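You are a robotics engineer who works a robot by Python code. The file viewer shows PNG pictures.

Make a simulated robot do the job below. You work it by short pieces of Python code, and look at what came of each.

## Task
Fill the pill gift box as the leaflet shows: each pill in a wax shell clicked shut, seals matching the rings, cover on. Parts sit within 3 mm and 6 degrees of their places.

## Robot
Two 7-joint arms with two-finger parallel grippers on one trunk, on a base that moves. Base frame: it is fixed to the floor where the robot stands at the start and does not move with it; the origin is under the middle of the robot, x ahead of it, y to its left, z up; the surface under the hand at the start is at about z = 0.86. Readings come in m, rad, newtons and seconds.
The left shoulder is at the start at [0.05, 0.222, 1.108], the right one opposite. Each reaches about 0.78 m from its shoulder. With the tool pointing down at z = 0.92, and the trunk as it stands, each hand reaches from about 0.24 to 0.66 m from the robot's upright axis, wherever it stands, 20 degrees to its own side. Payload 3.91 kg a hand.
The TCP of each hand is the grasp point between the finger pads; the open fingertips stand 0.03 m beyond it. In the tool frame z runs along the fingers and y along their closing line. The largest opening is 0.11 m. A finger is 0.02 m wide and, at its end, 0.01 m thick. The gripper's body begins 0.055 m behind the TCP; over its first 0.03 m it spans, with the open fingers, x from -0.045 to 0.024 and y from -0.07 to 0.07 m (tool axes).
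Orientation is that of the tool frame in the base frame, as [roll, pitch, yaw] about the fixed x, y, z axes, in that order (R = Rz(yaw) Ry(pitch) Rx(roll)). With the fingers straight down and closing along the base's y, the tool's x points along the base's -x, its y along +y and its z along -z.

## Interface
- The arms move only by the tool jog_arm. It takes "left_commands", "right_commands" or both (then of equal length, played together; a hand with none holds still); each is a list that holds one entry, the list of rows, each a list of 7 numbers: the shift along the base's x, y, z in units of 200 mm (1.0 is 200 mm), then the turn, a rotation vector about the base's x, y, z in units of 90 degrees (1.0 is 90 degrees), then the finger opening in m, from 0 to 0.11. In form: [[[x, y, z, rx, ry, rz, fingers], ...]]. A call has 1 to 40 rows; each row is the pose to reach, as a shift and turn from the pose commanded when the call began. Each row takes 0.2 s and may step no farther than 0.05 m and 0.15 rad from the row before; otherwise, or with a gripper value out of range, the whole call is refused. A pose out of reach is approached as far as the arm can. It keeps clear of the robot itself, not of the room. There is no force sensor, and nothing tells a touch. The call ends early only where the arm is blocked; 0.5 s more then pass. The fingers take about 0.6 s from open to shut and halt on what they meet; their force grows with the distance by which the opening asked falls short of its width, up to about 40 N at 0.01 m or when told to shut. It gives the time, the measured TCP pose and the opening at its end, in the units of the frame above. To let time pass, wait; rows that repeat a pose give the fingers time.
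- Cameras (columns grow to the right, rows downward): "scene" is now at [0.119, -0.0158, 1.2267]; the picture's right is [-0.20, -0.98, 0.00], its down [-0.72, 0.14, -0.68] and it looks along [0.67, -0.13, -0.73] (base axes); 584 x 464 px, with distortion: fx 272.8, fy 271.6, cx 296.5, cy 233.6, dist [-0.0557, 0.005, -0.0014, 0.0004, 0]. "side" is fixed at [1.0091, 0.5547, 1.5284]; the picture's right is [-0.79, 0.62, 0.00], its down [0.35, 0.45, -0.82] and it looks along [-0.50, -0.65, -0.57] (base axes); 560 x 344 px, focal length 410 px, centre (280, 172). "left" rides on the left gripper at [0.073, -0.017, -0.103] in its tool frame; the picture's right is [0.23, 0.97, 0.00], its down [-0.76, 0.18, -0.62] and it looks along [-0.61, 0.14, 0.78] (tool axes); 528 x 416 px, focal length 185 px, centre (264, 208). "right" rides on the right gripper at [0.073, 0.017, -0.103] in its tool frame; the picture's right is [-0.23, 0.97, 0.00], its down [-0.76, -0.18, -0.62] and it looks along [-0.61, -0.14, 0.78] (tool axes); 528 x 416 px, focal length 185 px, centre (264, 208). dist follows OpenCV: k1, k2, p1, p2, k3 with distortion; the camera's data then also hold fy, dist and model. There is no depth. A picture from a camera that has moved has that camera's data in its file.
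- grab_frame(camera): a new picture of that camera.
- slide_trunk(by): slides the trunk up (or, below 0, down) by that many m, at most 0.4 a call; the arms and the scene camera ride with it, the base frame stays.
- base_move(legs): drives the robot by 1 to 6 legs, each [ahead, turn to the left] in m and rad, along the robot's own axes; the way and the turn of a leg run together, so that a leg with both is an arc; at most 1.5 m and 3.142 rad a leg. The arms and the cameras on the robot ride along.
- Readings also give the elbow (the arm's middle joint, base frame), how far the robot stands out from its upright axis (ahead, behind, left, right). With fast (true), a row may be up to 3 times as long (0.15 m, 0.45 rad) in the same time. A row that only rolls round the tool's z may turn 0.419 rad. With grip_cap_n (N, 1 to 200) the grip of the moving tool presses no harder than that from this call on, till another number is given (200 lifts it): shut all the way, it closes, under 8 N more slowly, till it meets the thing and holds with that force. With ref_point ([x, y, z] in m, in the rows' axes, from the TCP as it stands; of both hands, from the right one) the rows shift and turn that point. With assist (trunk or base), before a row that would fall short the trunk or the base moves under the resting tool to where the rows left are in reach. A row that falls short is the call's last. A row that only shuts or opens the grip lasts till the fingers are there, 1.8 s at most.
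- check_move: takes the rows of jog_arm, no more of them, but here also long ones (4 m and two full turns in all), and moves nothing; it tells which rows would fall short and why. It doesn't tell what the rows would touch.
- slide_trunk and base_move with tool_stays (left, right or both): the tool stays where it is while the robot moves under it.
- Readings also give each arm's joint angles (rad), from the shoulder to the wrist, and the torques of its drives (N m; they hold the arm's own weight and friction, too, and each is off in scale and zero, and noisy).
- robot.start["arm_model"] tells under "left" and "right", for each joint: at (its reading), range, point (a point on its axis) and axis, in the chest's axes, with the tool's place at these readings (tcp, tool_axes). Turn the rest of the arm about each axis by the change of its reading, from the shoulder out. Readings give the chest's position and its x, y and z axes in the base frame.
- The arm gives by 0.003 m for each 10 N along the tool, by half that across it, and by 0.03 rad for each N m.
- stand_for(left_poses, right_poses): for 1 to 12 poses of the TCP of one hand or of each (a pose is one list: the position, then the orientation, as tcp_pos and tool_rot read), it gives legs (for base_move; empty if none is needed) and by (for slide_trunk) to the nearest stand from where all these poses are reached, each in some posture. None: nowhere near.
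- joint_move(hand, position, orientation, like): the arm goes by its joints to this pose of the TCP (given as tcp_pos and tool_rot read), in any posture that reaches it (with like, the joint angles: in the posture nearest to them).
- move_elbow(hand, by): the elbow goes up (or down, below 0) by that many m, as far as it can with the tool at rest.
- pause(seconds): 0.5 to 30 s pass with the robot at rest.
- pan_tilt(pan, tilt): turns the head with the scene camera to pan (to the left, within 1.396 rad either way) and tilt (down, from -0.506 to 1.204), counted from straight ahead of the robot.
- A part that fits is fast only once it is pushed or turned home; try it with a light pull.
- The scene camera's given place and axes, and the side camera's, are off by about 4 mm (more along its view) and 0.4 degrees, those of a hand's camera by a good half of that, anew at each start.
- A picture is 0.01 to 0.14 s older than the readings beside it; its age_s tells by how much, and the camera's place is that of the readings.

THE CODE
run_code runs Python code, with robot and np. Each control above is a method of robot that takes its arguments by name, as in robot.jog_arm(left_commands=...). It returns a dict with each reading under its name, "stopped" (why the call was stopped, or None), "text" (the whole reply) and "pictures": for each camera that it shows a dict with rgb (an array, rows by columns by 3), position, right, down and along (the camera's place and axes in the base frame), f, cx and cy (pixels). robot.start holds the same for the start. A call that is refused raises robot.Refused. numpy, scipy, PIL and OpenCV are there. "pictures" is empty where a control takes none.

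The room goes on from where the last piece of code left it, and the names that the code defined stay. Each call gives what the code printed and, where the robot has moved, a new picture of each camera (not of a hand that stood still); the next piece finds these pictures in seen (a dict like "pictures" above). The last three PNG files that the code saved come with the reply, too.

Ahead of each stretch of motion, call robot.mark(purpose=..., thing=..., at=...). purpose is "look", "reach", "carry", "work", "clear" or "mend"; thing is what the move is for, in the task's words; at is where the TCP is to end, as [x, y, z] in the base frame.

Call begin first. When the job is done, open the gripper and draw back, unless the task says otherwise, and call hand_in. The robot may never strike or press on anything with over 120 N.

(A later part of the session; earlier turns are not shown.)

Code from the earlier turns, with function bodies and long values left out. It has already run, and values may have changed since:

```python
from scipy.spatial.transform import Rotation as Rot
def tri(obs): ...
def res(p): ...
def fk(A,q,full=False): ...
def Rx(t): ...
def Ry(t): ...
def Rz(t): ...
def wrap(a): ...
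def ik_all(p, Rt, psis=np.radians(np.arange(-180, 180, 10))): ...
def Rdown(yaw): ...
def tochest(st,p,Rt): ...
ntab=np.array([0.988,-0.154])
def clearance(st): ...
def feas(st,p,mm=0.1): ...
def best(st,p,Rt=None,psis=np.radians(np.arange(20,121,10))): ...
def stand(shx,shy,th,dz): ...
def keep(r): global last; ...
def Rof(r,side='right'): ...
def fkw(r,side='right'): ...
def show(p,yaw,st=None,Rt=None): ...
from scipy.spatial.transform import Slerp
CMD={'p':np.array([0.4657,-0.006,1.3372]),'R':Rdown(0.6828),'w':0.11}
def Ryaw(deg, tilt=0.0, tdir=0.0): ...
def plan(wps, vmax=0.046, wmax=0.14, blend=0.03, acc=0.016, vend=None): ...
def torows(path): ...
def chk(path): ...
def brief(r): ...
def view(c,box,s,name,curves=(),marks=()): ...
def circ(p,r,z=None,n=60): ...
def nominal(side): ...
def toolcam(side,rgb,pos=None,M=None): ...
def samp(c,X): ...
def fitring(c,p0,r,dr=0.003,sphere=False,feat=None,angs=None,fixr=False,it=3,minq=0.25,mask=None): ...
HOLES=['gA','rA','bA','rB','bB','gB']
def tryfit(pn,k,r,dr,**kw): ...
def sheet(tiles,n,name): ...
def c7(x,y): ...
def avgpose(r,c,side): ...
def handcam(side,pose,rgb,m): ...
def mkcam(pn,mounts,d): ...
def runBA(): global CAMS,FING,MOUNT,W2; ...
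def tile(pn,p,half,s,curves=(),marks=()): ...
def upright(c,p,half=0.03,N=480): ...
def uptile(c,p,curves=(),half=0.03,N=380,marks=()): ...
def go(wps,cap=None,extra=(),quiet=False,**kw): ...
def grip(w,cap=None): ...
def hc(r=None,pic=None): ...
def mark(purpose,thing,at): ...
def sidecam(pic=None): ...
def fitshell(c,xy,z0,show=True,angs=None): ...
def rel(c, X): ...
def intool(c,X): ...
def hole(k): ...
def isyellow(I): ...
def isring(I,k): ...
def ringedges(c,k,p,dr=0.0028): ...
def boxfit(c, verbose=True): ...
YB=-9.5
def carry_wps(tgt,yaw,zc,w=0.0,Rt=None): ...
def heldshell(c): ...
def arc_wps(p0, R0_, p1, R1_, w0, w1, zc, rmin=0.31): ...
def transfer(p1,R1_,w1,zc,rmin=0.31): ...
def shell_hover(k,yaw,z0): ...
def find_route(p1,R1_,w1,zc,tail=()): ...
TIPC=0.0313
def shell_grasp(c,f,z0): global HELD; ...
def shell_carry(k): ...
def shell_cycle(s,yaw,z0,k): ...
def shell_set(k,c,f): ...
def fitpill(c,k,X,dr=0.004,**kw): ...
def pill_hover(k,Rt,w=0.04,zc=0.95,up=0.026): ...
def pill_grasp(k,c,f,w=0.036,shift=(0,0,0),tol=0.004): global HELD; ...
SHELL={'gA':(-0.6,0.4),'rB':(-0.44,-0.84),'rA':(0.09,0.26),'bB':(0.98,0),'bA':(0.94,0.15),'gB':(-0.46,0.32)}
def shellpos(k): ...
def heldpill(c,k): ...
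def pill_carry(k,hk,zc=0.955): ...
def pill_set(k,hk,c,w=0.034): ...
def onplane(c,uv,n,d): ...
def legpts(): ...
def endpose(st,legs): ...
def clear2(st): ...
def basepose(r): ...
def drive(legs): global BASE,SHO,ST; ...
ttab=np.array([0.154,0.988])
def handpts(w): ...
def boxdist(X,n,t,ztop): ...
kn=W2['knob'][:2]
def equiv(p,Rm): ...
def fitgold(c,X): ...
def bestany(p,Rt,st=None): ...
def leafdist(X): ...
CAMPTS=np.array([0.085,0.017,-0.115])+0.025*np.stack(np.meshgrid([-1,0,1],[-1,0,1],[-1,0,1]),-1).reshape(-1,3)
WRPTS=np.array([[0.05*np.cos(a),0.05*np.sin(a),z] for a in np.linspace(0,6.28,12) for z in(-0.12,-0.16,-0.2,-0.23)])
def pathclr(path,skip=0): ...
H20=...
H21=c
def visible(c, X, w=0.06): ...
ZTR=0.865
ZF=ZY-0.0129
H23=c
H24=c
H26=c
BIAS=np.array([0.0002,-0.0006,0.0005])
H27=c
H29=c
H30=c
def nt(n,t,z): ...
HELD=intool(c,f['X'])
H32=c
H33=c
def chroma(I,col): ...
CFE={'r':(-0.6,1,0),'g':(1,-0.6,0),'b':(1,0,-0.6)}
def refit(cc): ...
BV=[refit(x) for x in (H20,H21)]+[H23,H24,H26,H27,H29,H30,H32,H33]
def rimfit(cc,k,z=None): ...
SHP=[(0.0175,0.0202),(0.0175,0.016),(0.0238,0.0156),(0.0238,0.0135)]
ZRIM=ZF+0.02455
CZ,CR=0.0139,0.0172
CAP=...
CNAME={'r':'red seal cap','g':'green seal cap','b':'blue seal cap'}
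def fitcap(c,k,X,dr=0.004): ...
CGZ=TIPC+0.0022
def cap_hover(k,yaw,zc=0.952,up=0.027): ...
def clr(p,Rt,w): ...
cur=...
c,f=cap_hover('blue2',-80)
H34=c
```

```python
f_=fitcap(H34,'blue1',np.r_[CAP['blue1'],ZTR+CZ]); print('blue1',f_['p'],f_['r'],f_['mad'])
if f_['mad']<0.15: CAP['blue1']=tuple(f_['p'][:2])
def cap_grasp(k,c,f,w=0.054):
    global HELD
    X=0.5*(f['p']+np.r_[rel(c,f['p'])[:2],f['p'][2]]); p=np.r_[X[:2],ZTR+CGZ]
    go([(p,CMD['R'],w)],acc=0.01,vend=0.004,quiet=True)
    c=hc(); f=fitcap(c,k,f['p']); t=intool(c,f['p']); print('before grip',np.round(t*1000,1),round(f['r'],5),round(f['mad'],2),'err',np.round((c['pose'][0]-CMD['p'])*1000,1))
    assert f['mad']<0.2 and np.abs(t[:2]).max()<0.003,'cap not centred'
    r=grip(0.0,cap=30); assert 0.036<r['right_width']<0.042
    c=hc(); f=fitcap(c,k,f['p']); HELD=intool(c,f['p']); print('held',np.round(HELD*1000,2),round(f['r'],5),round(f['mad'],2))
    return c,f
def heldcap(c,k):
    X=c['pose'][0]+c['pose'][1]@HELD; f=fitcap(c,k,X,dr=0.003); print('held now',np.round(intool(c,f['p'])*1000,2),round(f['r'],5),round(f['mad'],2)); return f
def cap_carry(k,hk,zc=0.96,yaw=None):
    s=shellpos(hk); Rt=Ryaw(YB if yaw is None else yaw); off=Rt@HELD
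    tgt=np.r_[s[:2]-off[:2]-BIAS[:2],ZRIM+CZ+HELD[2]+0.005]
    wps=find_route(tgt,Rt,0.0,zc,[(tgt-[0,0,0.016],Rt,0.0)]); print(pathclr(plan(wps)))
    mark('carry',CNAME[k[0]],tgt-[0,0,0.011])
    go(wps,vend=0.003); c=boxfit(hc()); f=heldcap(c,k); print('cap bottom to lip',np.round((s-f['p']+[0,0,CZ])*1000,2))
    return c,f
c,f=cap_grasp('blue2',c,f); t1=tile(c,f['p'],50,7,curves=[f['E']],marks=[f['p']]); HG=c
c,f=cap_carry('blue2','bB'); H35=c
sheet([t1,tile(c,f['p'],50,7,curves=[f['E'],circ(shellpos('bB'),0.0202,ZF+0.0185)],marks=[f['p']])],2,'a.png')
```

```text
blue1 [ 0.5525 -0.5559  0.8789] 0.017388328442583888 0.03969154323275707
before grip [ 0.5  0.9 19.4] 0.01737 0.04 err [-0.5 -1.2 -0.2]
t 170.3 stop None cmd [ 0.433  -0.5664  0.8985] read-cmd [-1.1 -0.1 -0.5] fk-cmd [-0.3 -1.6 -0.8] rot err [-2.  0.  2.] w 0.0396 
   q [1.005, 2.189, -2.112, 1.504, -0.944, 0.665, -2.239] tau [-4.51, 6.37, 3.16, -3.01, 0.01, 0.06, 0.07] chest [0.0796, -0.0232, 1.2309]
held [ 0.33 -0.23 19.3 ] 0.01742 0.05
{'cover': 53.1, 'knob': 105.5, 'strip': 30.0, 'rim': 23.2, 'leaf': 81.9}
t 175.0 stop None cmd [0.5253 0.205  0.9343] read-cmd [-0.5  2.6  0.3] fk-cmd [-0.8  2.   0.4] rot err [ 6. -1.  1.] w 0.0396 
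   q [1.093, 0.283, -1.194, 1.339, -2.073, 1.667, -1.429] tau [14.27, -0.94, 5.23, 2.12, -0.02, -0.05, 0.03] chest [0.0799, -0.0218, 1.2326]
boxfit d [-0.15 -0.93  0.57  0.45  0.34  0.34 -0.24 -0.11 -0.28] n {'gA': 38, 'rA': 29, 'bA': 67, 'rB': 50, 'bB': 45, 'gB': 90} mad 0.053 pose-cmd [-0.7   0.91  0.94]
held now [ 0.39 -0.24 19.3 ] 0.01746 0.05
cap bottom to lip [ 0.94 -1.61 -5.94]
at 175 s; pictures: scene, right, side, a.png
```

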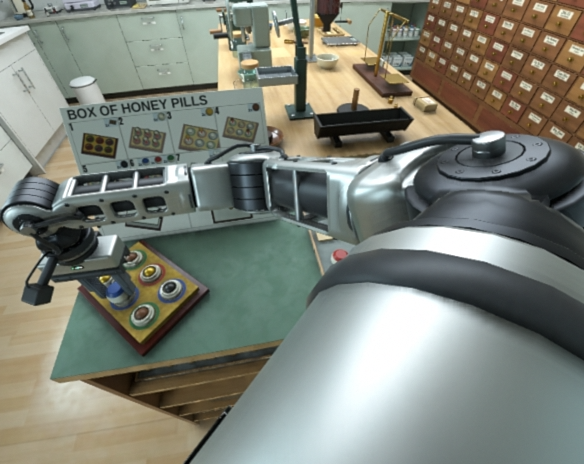

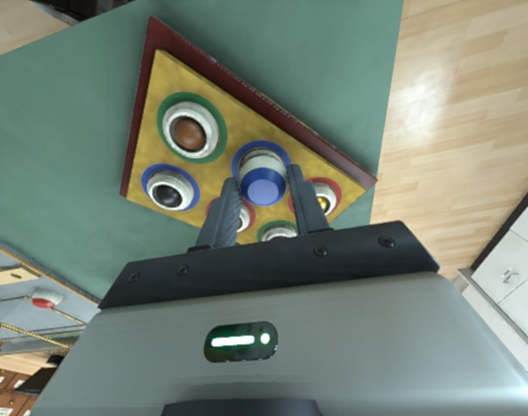

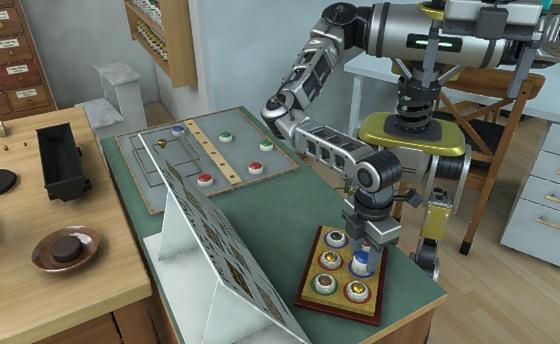

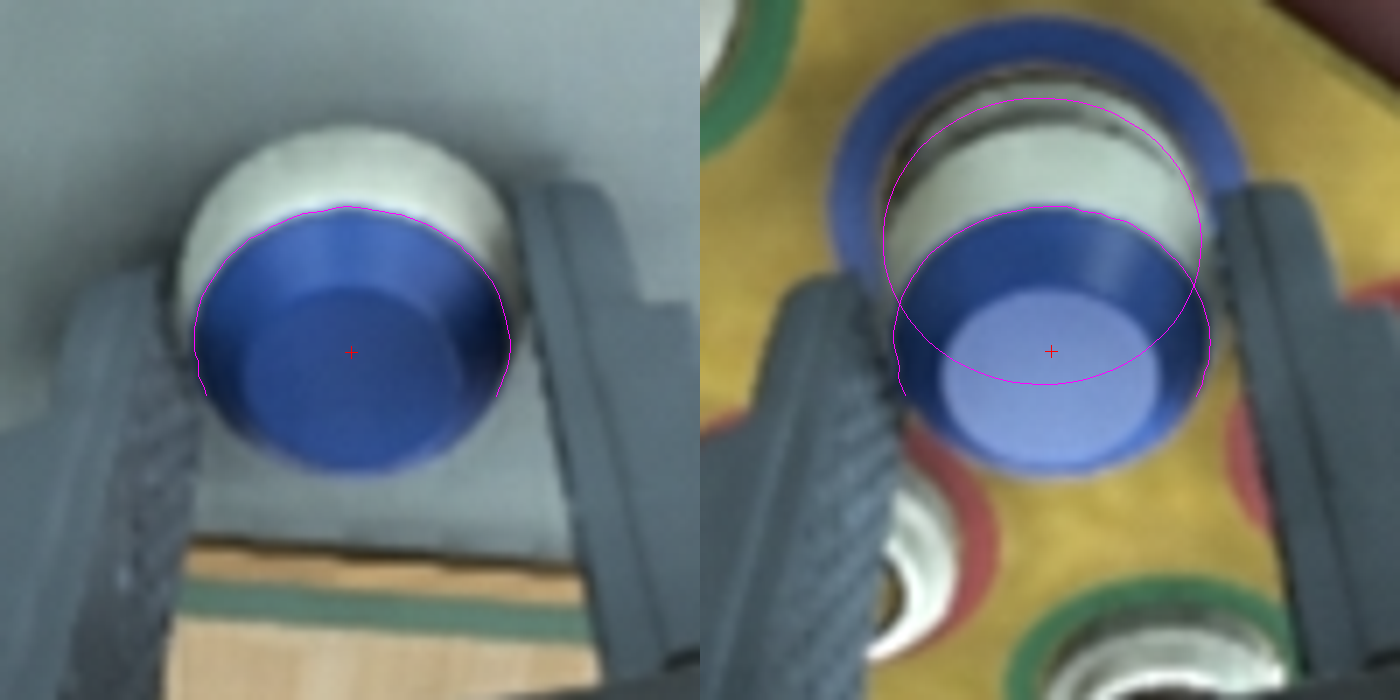

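```python
def cap_err(c,f,hk): return shellpos(hk)-f['p']+[0,0,CZ]   # move that puts the cap's bottom on the lip's top, centred
d=cap_err(c,f,'bB'); p=CMD['p']+np.r_[d[:2]+0.7*(c['pose'][0]-CMD['p']-BIAS)[:2],d[2]+0.001]
go([(p,CMD['R'],0)],acc=0.004,vend=0.002)
c=boxfit(hc()); f=heldcap(c,'blue2'); d=cap_err(c,f,'bB'); print(np.round(d*1000,2))
```

```text
t 175.8 stop None cmd [0.5257 0.2044 0.9294] read-cmd [-1.1  0.7  0.2] fk-cmd [-0.9  0.6  0.3] rot err [ 6. -1.  1.] w 0.0396 
   q [1.084, 0.288, -1.197, 1.34, -2.077, 1.658, -1.429] tau [13.97, -0.73, 5.22, 2.24, -0.02, 0.02, 0.06] chest [0.0799, -0.0218, 1.2326]
boxfit d [-0.45 -0.5  -0.07  0.66  0.54  0.33 -0.23 -0.13 -0.25] n {'gA': 34, 'rA': 26, 'bA': 68, 'rB': 44, 'bB': 47, 'gB': 90} mad 0.062 pose-cmd [-1.32  0.17  0.5 ]
held now [ 0.44 -0.25 19.3 ] 0.01742 0.05
[ 1.3  -0.31 -0.56]
at 176 s; pictures: scene, right, side
```

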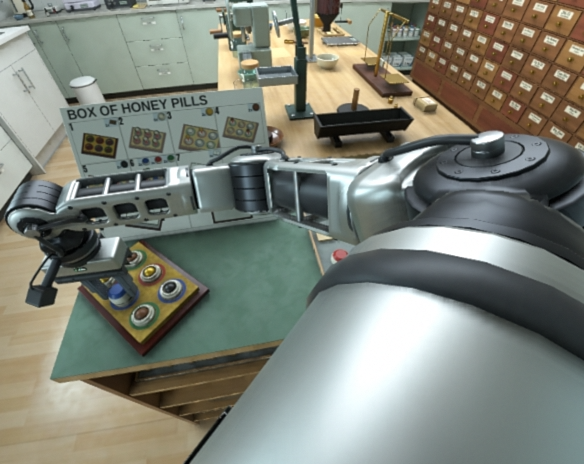

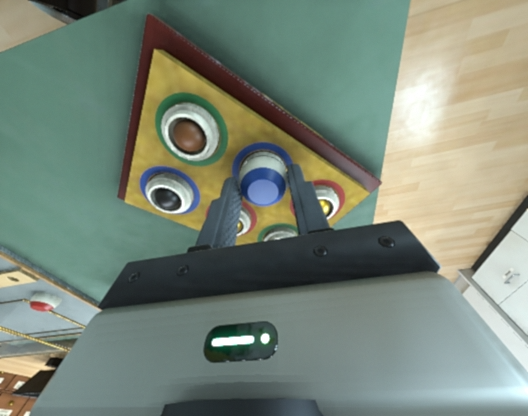

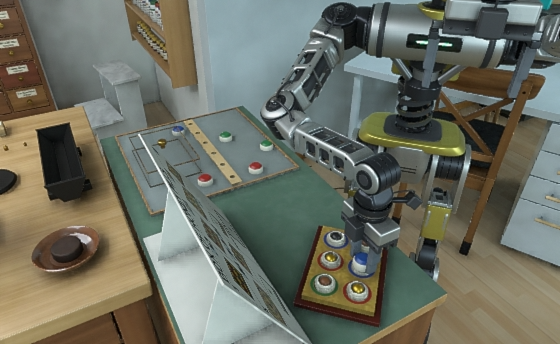

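```python
LIP=0.0061
def capstate(k,hk,name='a.png'):
    c=boxfit(hc()); f=heldcap(c,k); d=cap_err(c,f,hk)
    print('cap-hole xy',np.round((f['p']-hole(hk))[:2]*1000,2),'depth on lip mm',round(d[2]*1000,2),'give mm',round((c['pose'][0]-CMD['p'])[2]*1000,2))
    if name: sheet([tile(c,f['p'],50,7),uptile(sidecam(),shellpos(hk),half=0.04,N=700)],2,name)
    return c,f,d
p=CMD['p']+[0.0008,-0.0001,d[2]-LIP-0.002]
mark('work','blue seal cap',p+[0,0,0.002])
go([(np.r_[p[:2],CMD['p'][2]-0.001],CMD['R'],0),(p,CMD['R'],0)],acc=0.002,vend=0.002,blend=0.001)
c,f,d=capstate('blue2','bB')
```

```text
t 176.7 stop None cmd [0.5265 0.2043 0.9207] read-cmd [-1.1 -0.1  4.4] fk-cmd [-0.6  0.7  4.8] rot err [6. 0. 1.] w 0.0396 
   q [1.079, 0.288, -1.201, 1.33, -2.08, 1.644, -1.438] tau [10.18, -0.19, 3.06, 1.04, -0.03, -0.02, 0.06] chest [0.0795, -0.022, 1.2328]
boxfit d [-0.36 -0.46 -0.14 -0.05 -0.23 -0.45 -0.2  -0.14 -0.27] n {'gA': 32, 'rA': 34, 'bA': 67, 'rB': 42, 'bB': 47, 'gB': 90} mad 0.069 pose-cmd [-0.79 -0.35  4.28]
held now [ 0.44 -0.27 19.3 ] 0.01741 0.04
cap-hole xy [ 0.61 -0.18] depth on lip mm 4.32 give mm 4.28
at 177 s; pictures: scene, right, side, a.png
```

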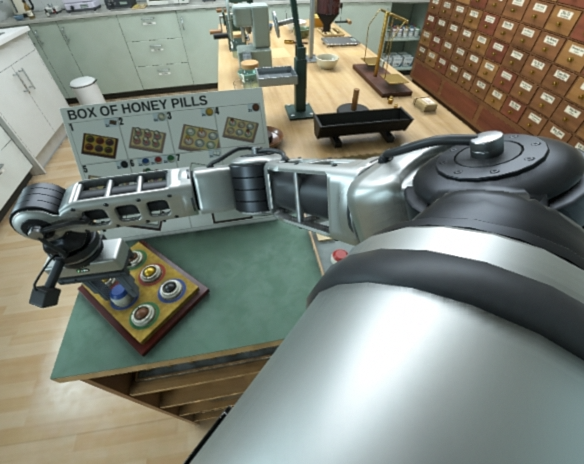

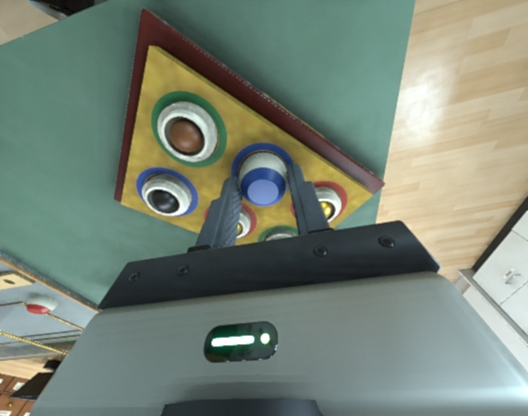

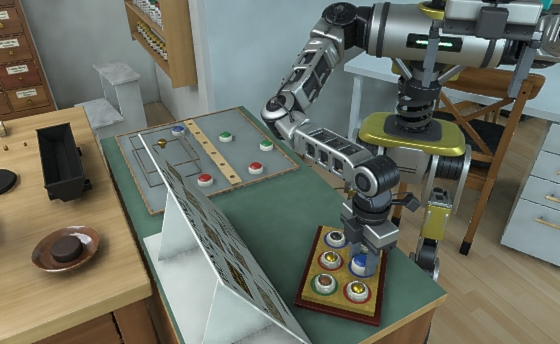

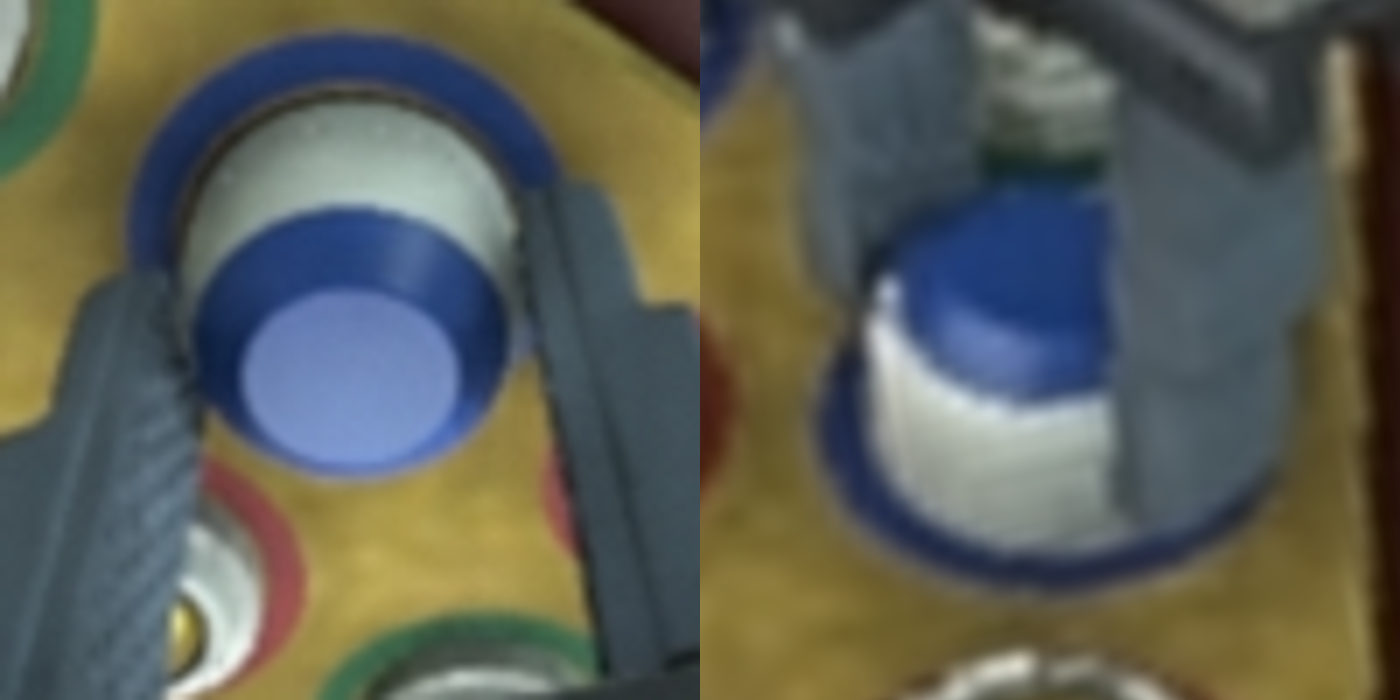

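```python
go([(CMD['p']+[0,0,-0.003],CMD['R'],0)],acc=0.002,vend=0.002)
c,f,d=capstate('blue2','bB')
```

```text
t 177.3 stop None cmd [0.5265 0.2043 0.9177] read-cmd [-1.   0.3  7.2] fk-cmd [-2.2  0.8  8.2] rot err [ 2.  1. -3.] w 0.0396 
   q [1.082, 0.281, -1.204, 1.318, -2.08, 1.646, -1.442] tau [8.89, -1.34, 2.11, -0.29, -0.18, -0.53, -0.03] chest [0.0774, -0.023, 1.2335]
boxfit d [ 0.32 -0.41 -0.6   0.3  -0.15  0.67 -0.21 -0.13 -0.26] n {'gA': 32, 'rA': 33, 'bA': 67, 'rB': 42, 'bB': 48, 'gB': 90} mad 0.056 pose-cmd [-0.75  0.02  7.08]
held now [ 0.48 -0.25 19.3 ] 0.0174 0.04
cap-hole xy [0.63 0.1 ] depth on lip mm 4.52 give mm 7.08
at 177 s; pictures: scene, side, a.png
```

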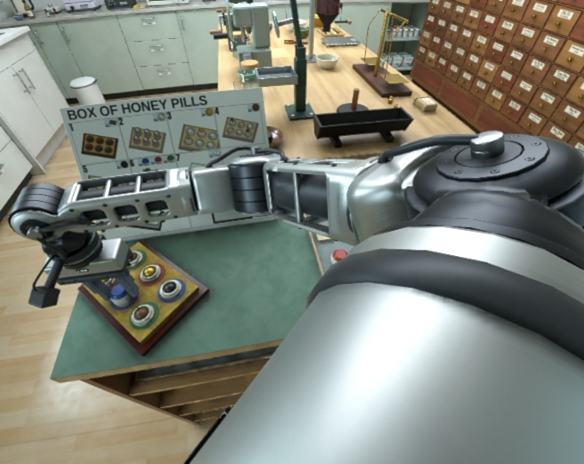

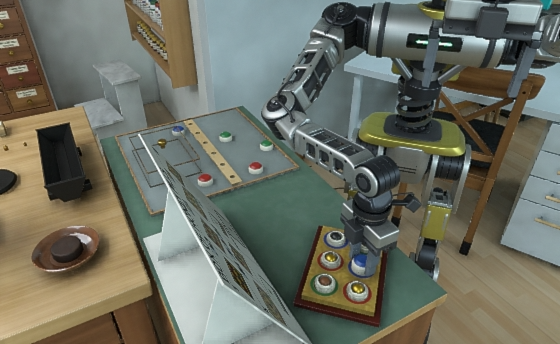

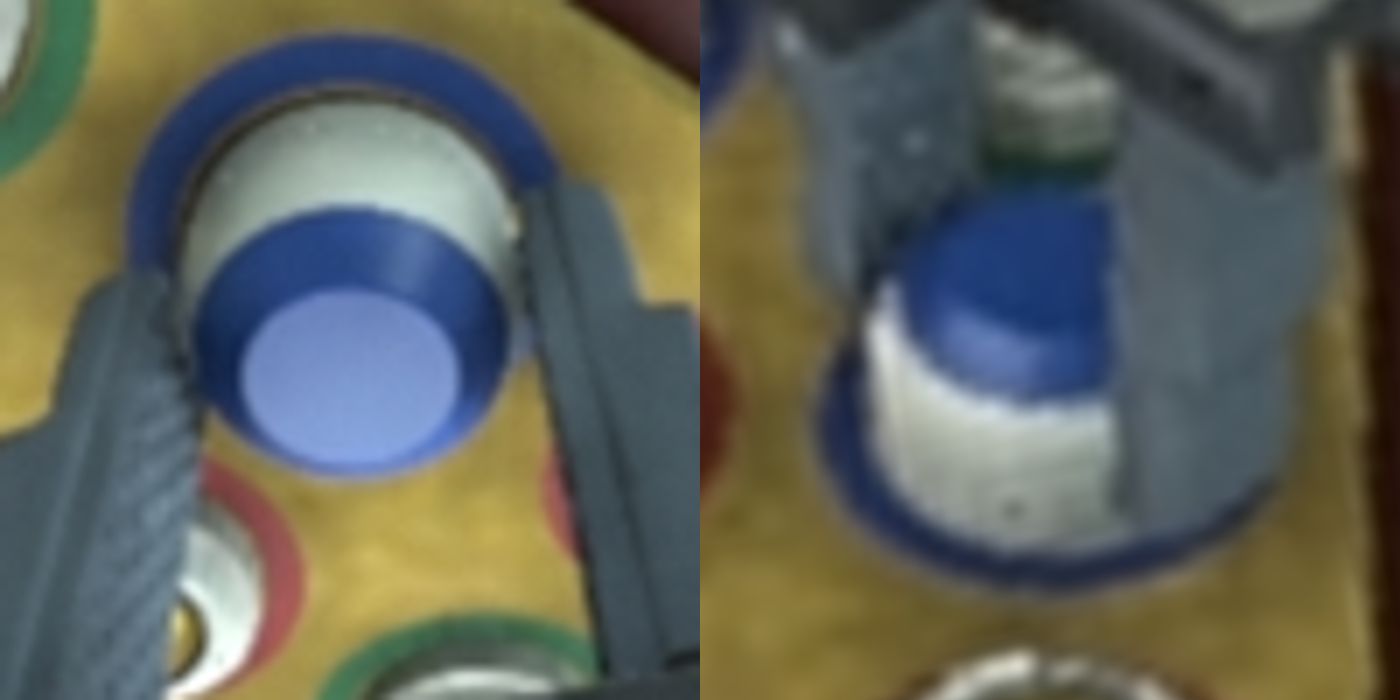

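```python
zhome=c['pose'][0][2]; phome=c['pose'][0].copy(); Hhome=c
go([(CMD['p']+[0,0,0.0071+0.0038],CMD['R'],0)],acc=0.004,vend=0.003)
c,f,d=capstate('blue2','bB'); Hpull=c
```

```text
t 178.3 stop None cmd [0.5265 0.2043 0.9286] read-cmd [ 0.1 -0.3 -0. ] fk-cmd [-1.1  0.7 -0.1] rot err [ 1.  1. -3.] w 0.0396 
   q [1.089, 0.286, -1.203, 1.33, -2.073, 1.656, -1.436] tau [14.87, -0.95, 5.47, 1.91, 0.09, 0.09, 0.04] chest [0.0791, -0.0219, 1.232]
boxfit d [-0.03 -0.75 -0.13 -0.14  0.44  0.21 -0.24 -0.17 -0.27] n {'gA': 33, 'rA': 30, 'bA': 68, 'rB': 41, 'bB': 47, 'gB': 90} mad 0.071 pose-cmd [-0.11 -0.7  -0.35]
held now [ 0.41 -0.24 19.3 ] 0.01745 0.05
cap-hole xy [ 1.31 -0.64] depth on lip mm 1.04 give mm -0.35
at 178 s; pictures: scene, right, side, a.png
```

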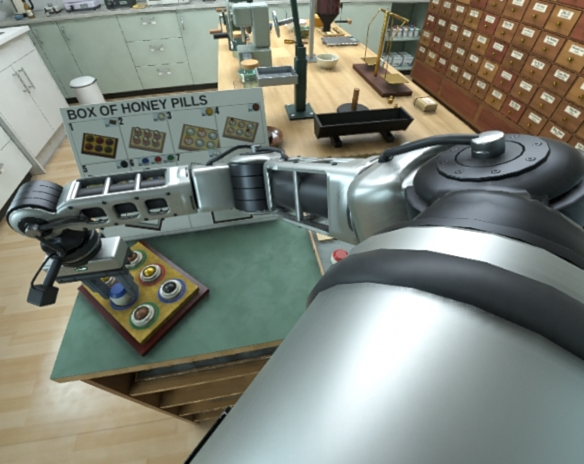

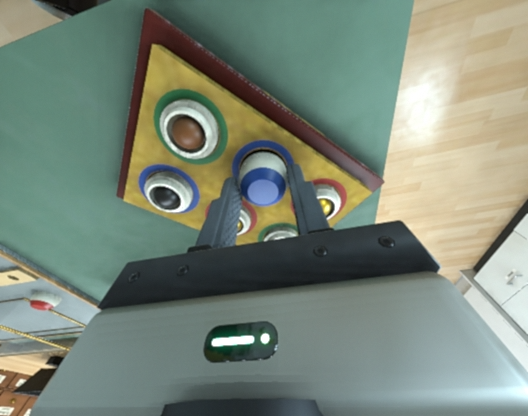

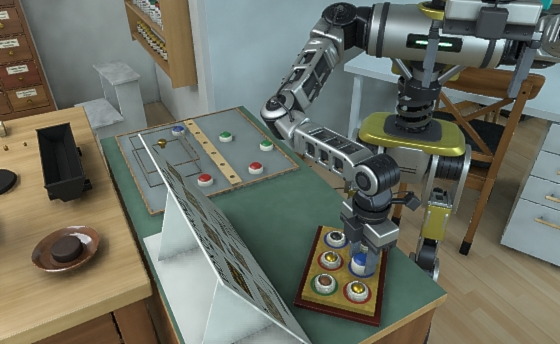

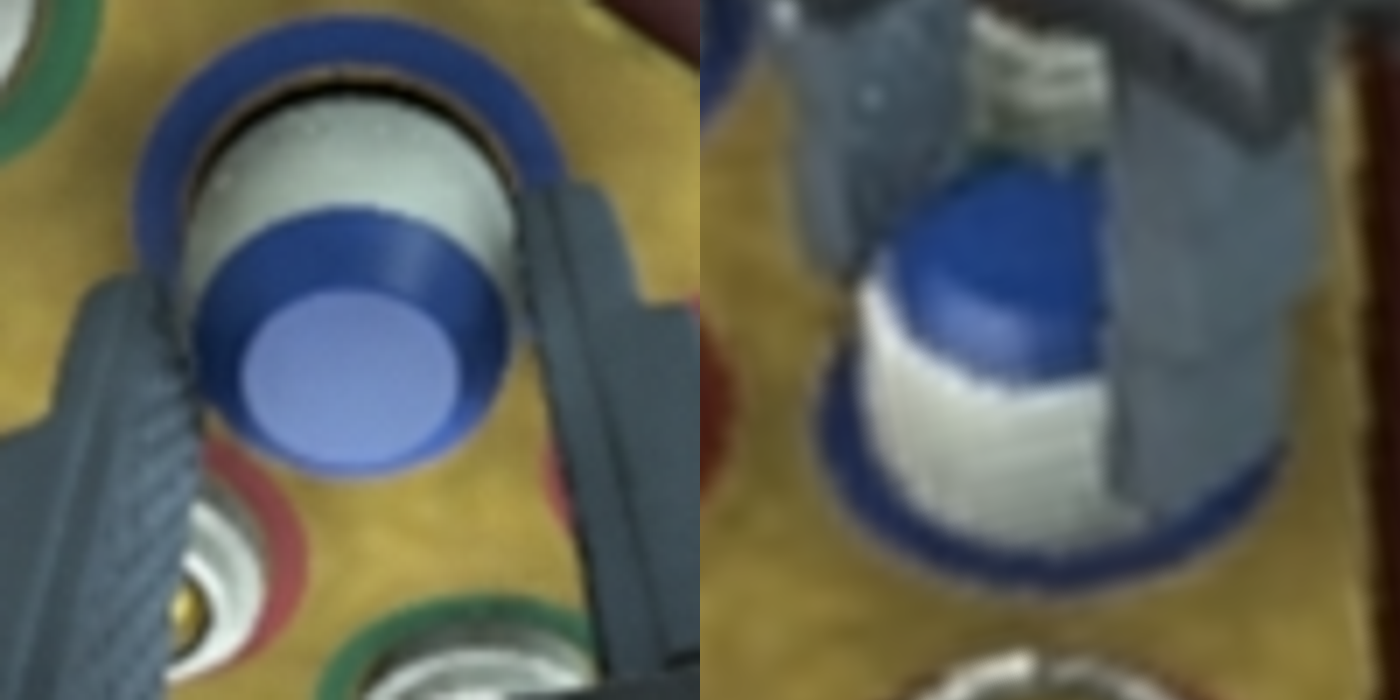

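```python
LIP=0.0044
def cap_release(k,hk,c,f,d):
    e=(hole(hk)-f['p'])[:2]
    p=CMD['p']+np.r_[0.7*e,d[2]-LIP-0.0008]
    mark('carry',CNAME[k[0]],p)
    go([(p,CMD['R'],0)],acc=0.004,vend=0.003,quiet=True)
    c,f,d=capstate(k,hk,None); assert d[2]>0.003
    mark('clear',CNAME[k[0]],p)
    grip(0.054)
    c=boxfit(hc(),False); g=fitcap(c,k,np.r_[hole(hk)[:2],ZRIM-LIP+CZ],dr=0.003); print('released',hk,np.round((g['p']-hole(hk))[:2]*1000,2),round(g['r'],5),round(g['mad'],2))
    return c,g
c,g=cap_release('blue2','bB',c,f,d); t0=tile(c,g['p'],50,7,curves=[g['E']]); H36=c
p=np.r_[CAP['blue1'],ZTR+CGZ]; print([(y,clr(p,Ryaw(y),0.054)) for y in (-175,-168,-162)])
def cap_hover(k,yaw,zc=0.952,up=0.027,w=0.056):
    X=np.r_[CAP[k],ZTR+CZ]; p=np.r_[CAP[k],ZTR+CGZ]; Rt=Ryaw(yaw)
    wps=find_route(p+[0,0,up],Rt,w,zc,[(p,Rt,w)]); pc=pathclr(plan(wps)); print(pc)
    assert min(pc.values())>5
    mark('reach',CNAME[k[0]],p)
    go(wps,vend=0.006); c=hc(); f=fitcap(c,k,X); print(k,'at',f['p'],'r',round(f['r'],5),'mad',round(f['mad'],2),'vs map',np.round((f['p']-X)[:2]*1000,1))
    return c,f
c,f=cap_hover('blue1',-167,zc=0.965,w=0.054); H37=c
sheet([t0,tile(c,f['p'],70,5,curves=[f['E']]+cur,marks=[f['p']])],2,'a.png')
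```

```text
boxfit d [ 0.95 -0.69  1.02  0.25 -0.13 -0.15 -0.21 -0.16 -0.29] n {'gA': 32, 'rA': 34, 'bA': 67, 'rB': 40, 'bB': 47, 'gB': 90} mad 0.059 pose-cmd [ 0.55 -0.88  1.66]
held now [ 0.44 -0.26 19.3 ] 0.01742 0.05
cap-hole xy [ 1.   -0.39] depth on lip mm 3.19 give mm 1.66
t 179.5 stop None cmd [0.5255 0.2048 0.9245] read-cmd [-1.4 -0.3  0.5] fk-cmd [-0.7  0.5  0.5] rot err [1. 1. 0.] w 0.0536 
   q [1.084, 0.284, -1.206, 1.325, -2.077, 1.649, -1.436] tau [14.49, -1.62, 5.07, 1.79, 0.03, 0.02, 0.01] chest [0.079, -0.0219, 1.232]
released bB [ 0.51 -0.1 ] 0.01744 0.04
[(-175, {'cover': 7.6, 'knob': 88.3, 'strip': 14.0, 'rim': 25.3}), (-168, {'cover': 11.3, 'knob': 95.2, 'strip': 10.0, 'rim': 25.4}), (-162, {'cover': 14.1, 'knob': 101.9, 'strip': 6.9, 'rim': 25.9})]
{'cover': 11.7, 'knob': 51.5, 'strip': 25.5, 'rim': 36.0, 'leaf': 72.1}
t 184.7 stop None cmd [ 0.5525 -0.5559  0.9255] read-cmd [-0.7  0.   0.2] fk-cmd [ 0.7 -0.4 -0.6] rot err [-1. -3.  2.] w 0.0536 
   q [0.721, 1.946, -1.747, 1.236, -0.784, 0.836, -0.682] tau [-0.3, 11.77, 3.12, -4.17, 0.06, 0.14, -0.01] chest [0.0798, -0.023, 1.2313]
blue1 at [ 0.5539 -0.5556  0.8789] r 0.0172 mad 0.05 vs map [1.4 0.4]
at 185 s; pictures: scene, right, side, a.png
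```

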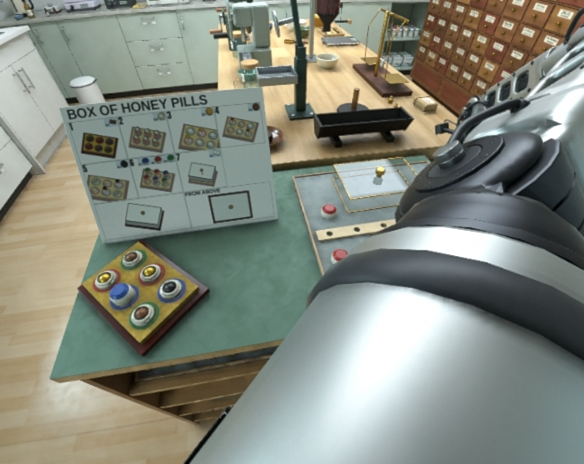

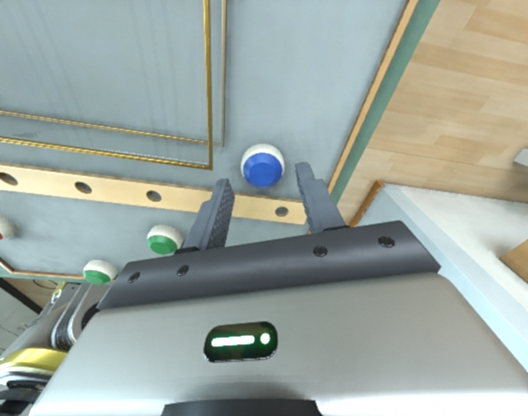

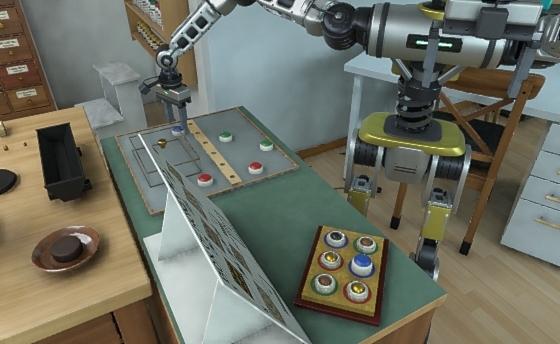

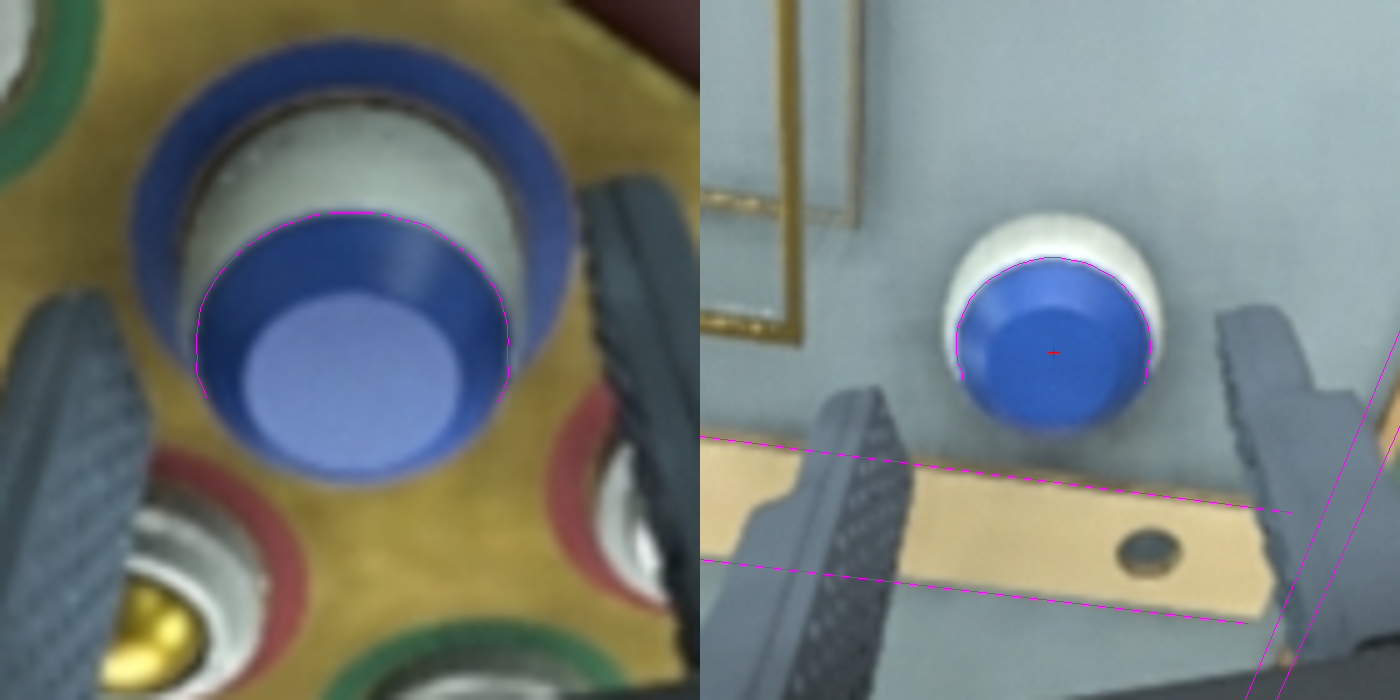

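```python
def dense(path):
    out=[];prev=(CMD['p'],CMD['R'],CMD['w'])
    for e in path:
        sl=Slerp([0,1],Rot.from_matrix([prev[1],e[1]]))
        for t in(0.33,0.67,1): out.append((prev[0]+t*(e[0]-prev[0]),sl(t).as_matrix(),e[2]))
        prev=e
    return out
CAPPTS=np.array([[0.0205*np.cos(a),0.0205*np.sin(a),z] for a in np.linspace(0,6.28,24) for z in(0.0335,0.025)])
def carryclr(path):
    o={}
    for p,Rm,w in dense(path):
        X=p+np.r_[CAPPTS,handpts(0.04)]@Rm.T
        d=dict(cover=boxdist(X,(0.643,0.790),(-0.429,-0.216),0.9135),knob=boxdist(X,(kn@ntab-0.013,kn@ntab+0.013),(kn@ttab-0.013,kn@ttab+0.013),0.937),leaf=leafdist(p+np.r_[handpts(0.04),CAMPTS,WRPTS]@Rm.T))
        for k,v in d.items(): o[k]=min(o.get(k,999),round(1000*float(v),1))
    return o
def cap_carry(k,hk,zc=0.963,yaw=None):
    s=shellpos(hk); Rt=Ryaw(YB if yaw is None else yaw); off=Rt@HELD
    tgt=np.r_[s[:2]-off[:2]-BIAS[:2],ZRIM+CZ+HELD[2]+0.0045]
    wps=find_route(tgt,Rt,0.0,zc,[(tgt-[0,0,0.016],Rt,0.0)]); pc=carryclr(plan(wps,vend=0.003)); print(pc); assert min(pc.values())>7
    mark('carry',CNAME[k[0]],tgt-[0,0,0.009])
    go(wps,vend=0.003); c=boxfit(hc()); f=heldcap(c,k); print('cap bottom to lip',np.round(cap_err(c,f,hk)*1000,2))
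    return c,f
def cap_to_lip(k,hk,c,f):
    d=cap_err(c,f,hk); p=CMD['p']+np.r_[d[:2]+0.45*(c['pose'][0]-CMD['p']-BIAS)[:2],d[2]+0.0012]
    go([(p,CMD['R'],0)],acc=0.004,vend=0.002,quiet=True)
    c=boxfit(hc()); f=heldcap(c,k); d=cap_err(c,f,hk); print('at lip',np.round(d*1000,2)); return c,f,d
def cap_press(k,hk,c,f,d,over=0.0055):
    assert np.abs(d[:2]).max()<0.002
    p=CMD['p']+np.r_[0.7*d[:2],d[2]-LIP-over]
    mark('work',CNAME[k[0]],p+[0,0,over])
    go([(np.r_[p[:2],CMD['p'][2]-0.001],CMD['R'],0),(p,CMD['R'],0)],acc=0.002,vend=0.002,blend=0.001)
    return capstate(k,hk,None)
def cap_pull(k,hk,c,f,d):
    t0=tile(c,f['p'],50,5); s0=uptile(sidecam(),shellpos(hk),half=0.04,N=500)
    give=(c['pose'][0]-CMD['p'])[2]
    go([(CMD['p']+[0,0,give+0.004],CMD['R'],0)],acc=0.004,vend=0.003,quiet=True)
    c,f,d=capstate(k,hk,None)
    sheet([t0,tile(c,f['p'],50,5),s0,uptile(sidecam(),shellpos(hk),half=0.04,N=500)],2,'a.png')
    return c,f,d
c,f=cap_grasp('blue1',c,f,w=0.054)
c,f=cap_carry('blue1','bA',zc=0.973,yaw=-99.5); H38=c
sheet([tile(c,f['p'],50,7,curves=[f['E'],circ(shellpos('bA'),0.0202,ZRIM-LIP)],marks=[f['p']])],1,'a.png')
```

```text
before grip [ 0.  -1.1 19.5] 0.01724 0.06 err [ 0.4 -1.4 -0.1]
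t 186.6 stop None cmd [ 0.5537 -0.5553  0.8985] read-cmd [ 0.8 -0.9  0.8] fk-cmd [ 0.9 -1.4  0.3] rot err [-1. -3.  3.] w 0.038 
   q [0.742, 1.878, -1.822, 1.185, -0.735, 0.789, -0.714] tau [-0.45, 10.95, 2.76, -3.69, 0.01, 0.01, 0.06] chest [0.0798, -0.023, 1.2313]
held [-0.47 -0.25 19.98] 0.01725 0.06
{'cover': 10.5, 'knob': 64.2, 'leaf': 77.9}
t 190.9 stop None cmd [0.5101 0.1161 0.9345] read-cmd [-0.5 -0.2  0.8] fk-cmd [ 1.7 -0.5  0.5] rot err [-0. -3.  1.] w 0.038 
   q [0.991, 0.579, -1.173, 1.745, -2.035, 1.696, 0.236] tau [11.82, 0.88, 5.55, 1.74, -0.02, -0.03, 0.01] chest [0.0814, -0.0222, 1.233]
boxfit d [ 0.15 -1.05  0.56 -0.25 -0.04  0.55 -0.2  -0.07 -0.35] n {'gA': 41, 'rA': 90, 'bA': 45, 'bB': 61, 'gB': 90} mad 0.041 pose-cmd [ 0.81 -1.51  0.93]
held now [-0.56 -0.28 19.98] 0.01738 0.06
cap bottom to lip [-0.59  0.99 -5.43]
at 191 s; pictures: scene, right, side, a.png
```

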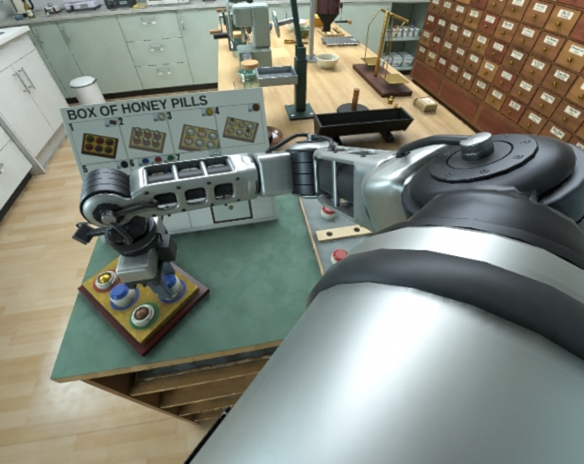

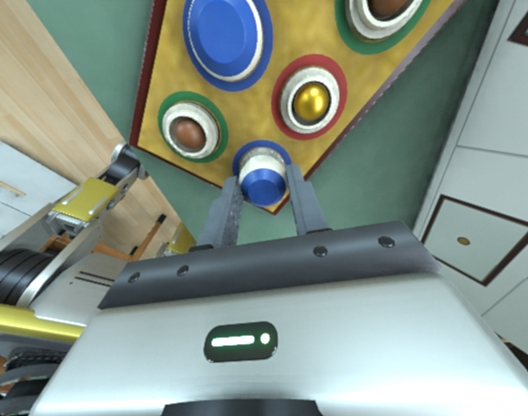

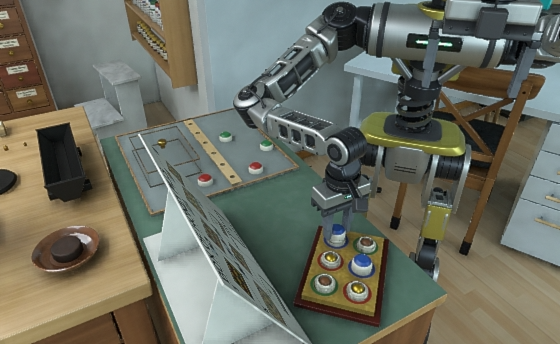

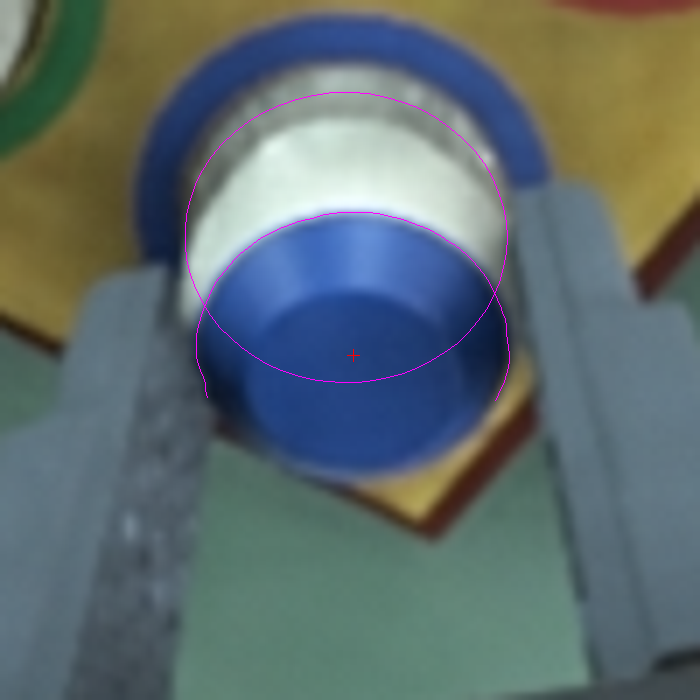

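```python
c,f,d=cap_to_lip('blue1','bA',c,f)
c,f,d=cap_press('blue1','bA',c,f,d)
if d[2]>0.0035: c,f,d=cap_pull('blue1','bA',c,f,d)
else: capstate('blue1','bA')
```

```text
boxfit d [-0.62  0.44  0.    0.46 -0.01  0.42 -0.19 -0.07 -0.34] n {'gA': 39, 'rA': 90, 'bA': 45, 'bB': 61, 'gB': 90} mad 0.048 pose-cmd [ 0.7  -1.83  0.14]
held now [-0.54 -0.26 19.98] 0.01738 0.06
at lip [-0.21  0.71 -0.41]
t 192.6 stop None cmd [0.5096 0.1172 0.92  ] read-cmd [-0.3 -0.8  6. ] fk-cmd [-0.2 -0.4  5.8] rot err [ 2. -3.  1.] w 0.038 
   q [0.977, 0.571, -1.183, 1.726, -2.053, 1.676, 0.229] tau [7.85, -0.2, 2.47, -0.16, -0.25, -0.48, -0.02] chest [0.0787, -0.0227, 1.2335]
boxfit d [ 0.44 -0.35 -0.4   2.43 -0.49  0.66 -0.18 -0.1  -0.32] n {'gA': 40, 'rA': 90, 'bA': 48, 'bB': 61, 'gB': 90} mad 0.053 pose-cmd [ 0.94 -1.21  5.55]
held now [-0.52 -0.29 19.98] 0.01735 0.06
cap-hole xy [0.73 0.75] depth on lip mm 4.49 give mm 5.55
boxfit d [ 0.27 -0.09 -1.44  0.29  0.06  0.42 -0.19 -0.08 -0.34] n {'gA': 41, 'rA': 90, 'bA': 45, 'bB': 61, 'gB': 90} mad 0.045 pose-cmd [ 0.78 -1.04  0.35]
held now [-0.55 -0.28 19.98] 0.01738 0.05
cap-hole xy [0.54 0.84] depth on lip mm 0.14 give mm 0.35
at 194 s; pictures: scene, right, side, a.png
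```

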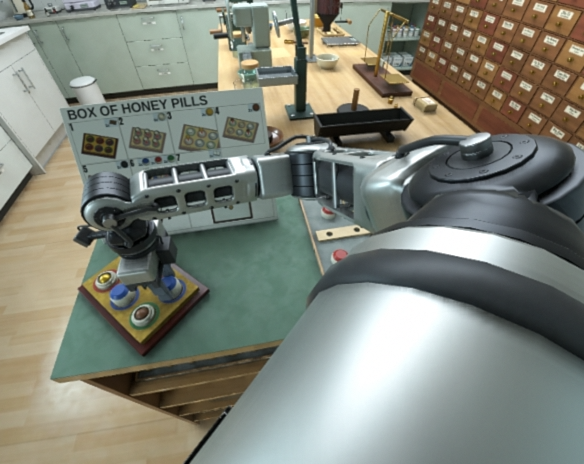

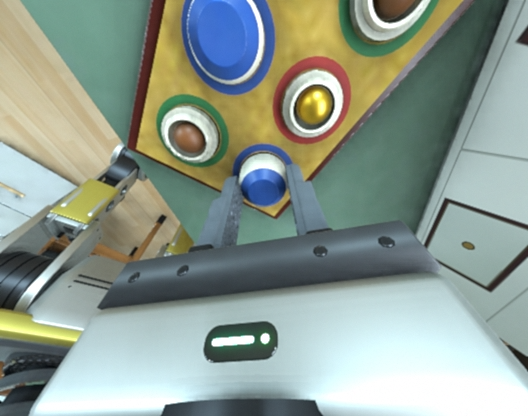

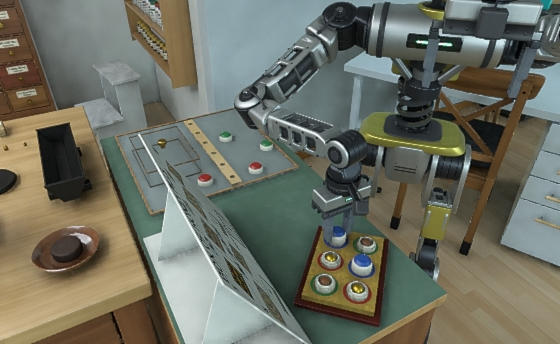

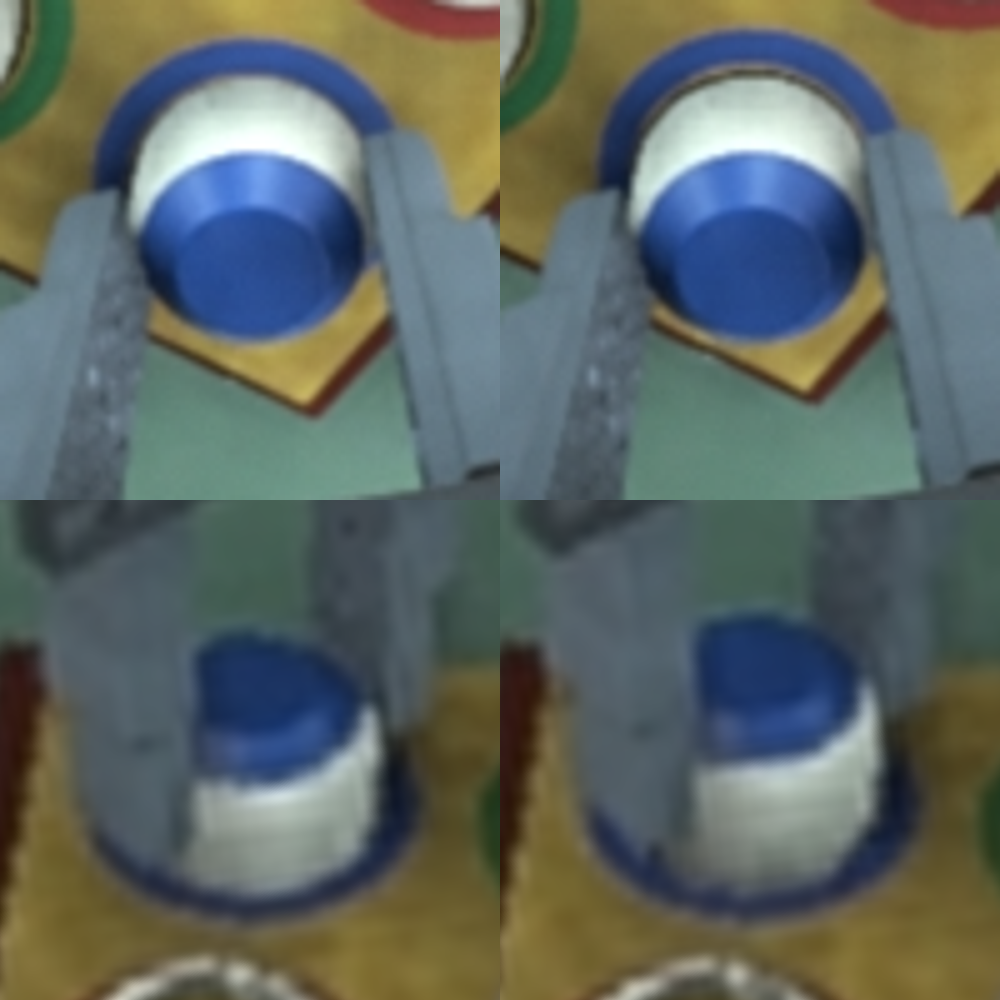

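```python
c,g=cap_release('blue1','bA',c,f,d); t0=tile(c,g['p'],50,5,curves=[g['E']])
c,f=cap_hover('red1',-99.5,zc=0.958,w=0.056); assert f['mad']<0.2 and abs(f['r']-CR)<0.0006; H39=c
c,f=cap_grasp('red1',c,f); t1=tile(c,f['p'],50,5,curves=[f['E']])
c,f=cap_carry('red1','rB',zc=0.965,yaw=-99.5); H40=c
sheet([t0,t1,tile(c,f['p'],50,5,curves=[f['E'],circ(shellpos('rB'),0.0202,ZRIM-LIP)],marks=[f['p']])],3,'a.png')
```

```text
boxfit d [ 0.48 -0.37 -0.61  0.66 -0.19  0.84 -0.19 -0.08 -0.33] n {'gA': 39, 'rA': 90, 'bA': 46, 'bB': 59, 'gB': 90} mad 0.05 pose-cmd [ 0.02 -0.93  1.34]
held now [-0.46 -0.28 19.98] 0.01731 0.05
cap-hole xy [-0.57  0.46] depth on lip mm 4.21 give mm 1.34
t 194.9 stop None cmd [0.5092 0.1166 0.9245] read-cmd [-1.   0.4  0.6] fk-cmd [-0.8  0.1  1.5] rot err [-0. -2.  1.] w 0.054 
   q [0.977, 0.572, -1.185, 1.731, -2.051, 1.677, 0.234] tau [11.9, 0.43, 5.44, 1.8, -0.04, -0.03, 0.02] chest [0.0795, -0.0222, 1.2341]
released bA [-0.52  0.11] 0.01737 0.05
{'cover': 31.7, 'knob': 102.2, 'strip': 28.7, 'rim': 52.8, 'leaf': 49.5}
t 198.0 stop None cmd [ 0.619  -0.2704  0.9255] read-cmd [ 0.6 -1.5  1.5] fk-cmd [ 0.7 -0.5  1.5] rot err [-5.  1.  3.] w 0.0555 
   q [0.634, 1.682, -1.115, 1.77, -1.576, 1.087, -0.691] tau [4.4, 8.59, 5.2, -1.13, -0.05, -0.06, 0.06] chest [0.0794, -0.0222, 1.2342]
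red1 at [ 0.6177 -0.2703  0.8789] r 0.01734 mad 0.05 vs map [-1.3  0.1]
before grip [ 0.  -0.3 20.9] 0.01742 0.05 err [ 1.  -0.6  1.3]
t 200.0 stop None cmd [ 0.6173 -0.2697  0.8985] read-cmd [ 1.3 -0.8  1.3] fk-cmd [0.7 0.2 1.5] rot err [-5.  3.  3.] w 0.0384 
   q [0.6, 1.635, -1.143, 1.737, -1.611, 1.031, -0.675] tau [5.02, 9.31, 5.48, -0.77, -0.02, 0.01, -0.01] chest [0.0794, -0.0222, 1.2342]
held [-0.18 -0.32 20.85] 0.01756 0.06
{'cover': 24.3, 'knob': 95.4, 'leaf': 40.7}
t 203.6 stop None cmd [0.5761 0.2413 0.9354] read-cmd [-0.3 -1.  -0.1] fk-cmd [ 0.  -0.1  1. ] rot err [ 5. -0.  1.] w 0.0384 
   q [1.189, 0.129, -1.187, 0.925, -2.07, 1.587, -0.084] tau [15.61, -1.58, 4.29, 1.89, 0.04, -0.04, 0.02] chest [0.0794, -0.0222, 1.2342]
boxfit d [ 0.63 -0.04 -0.77  0.85  0.31 -0.21 -0.41 -0.28 -0.24] n {'gA': 41, 'rA': 36, 'rB': 46, 'bB': 34, 'gB': 19} mad 0.09 pose-cmd [ 0.68 -1.03 -0.63]
held now [-0.18 -0.39 20.85] 0.01755 0.05
cap bottom to lip [-0.42  0.32 -3.87]
at 204 s; pictures: scene, right, side, a.png
```

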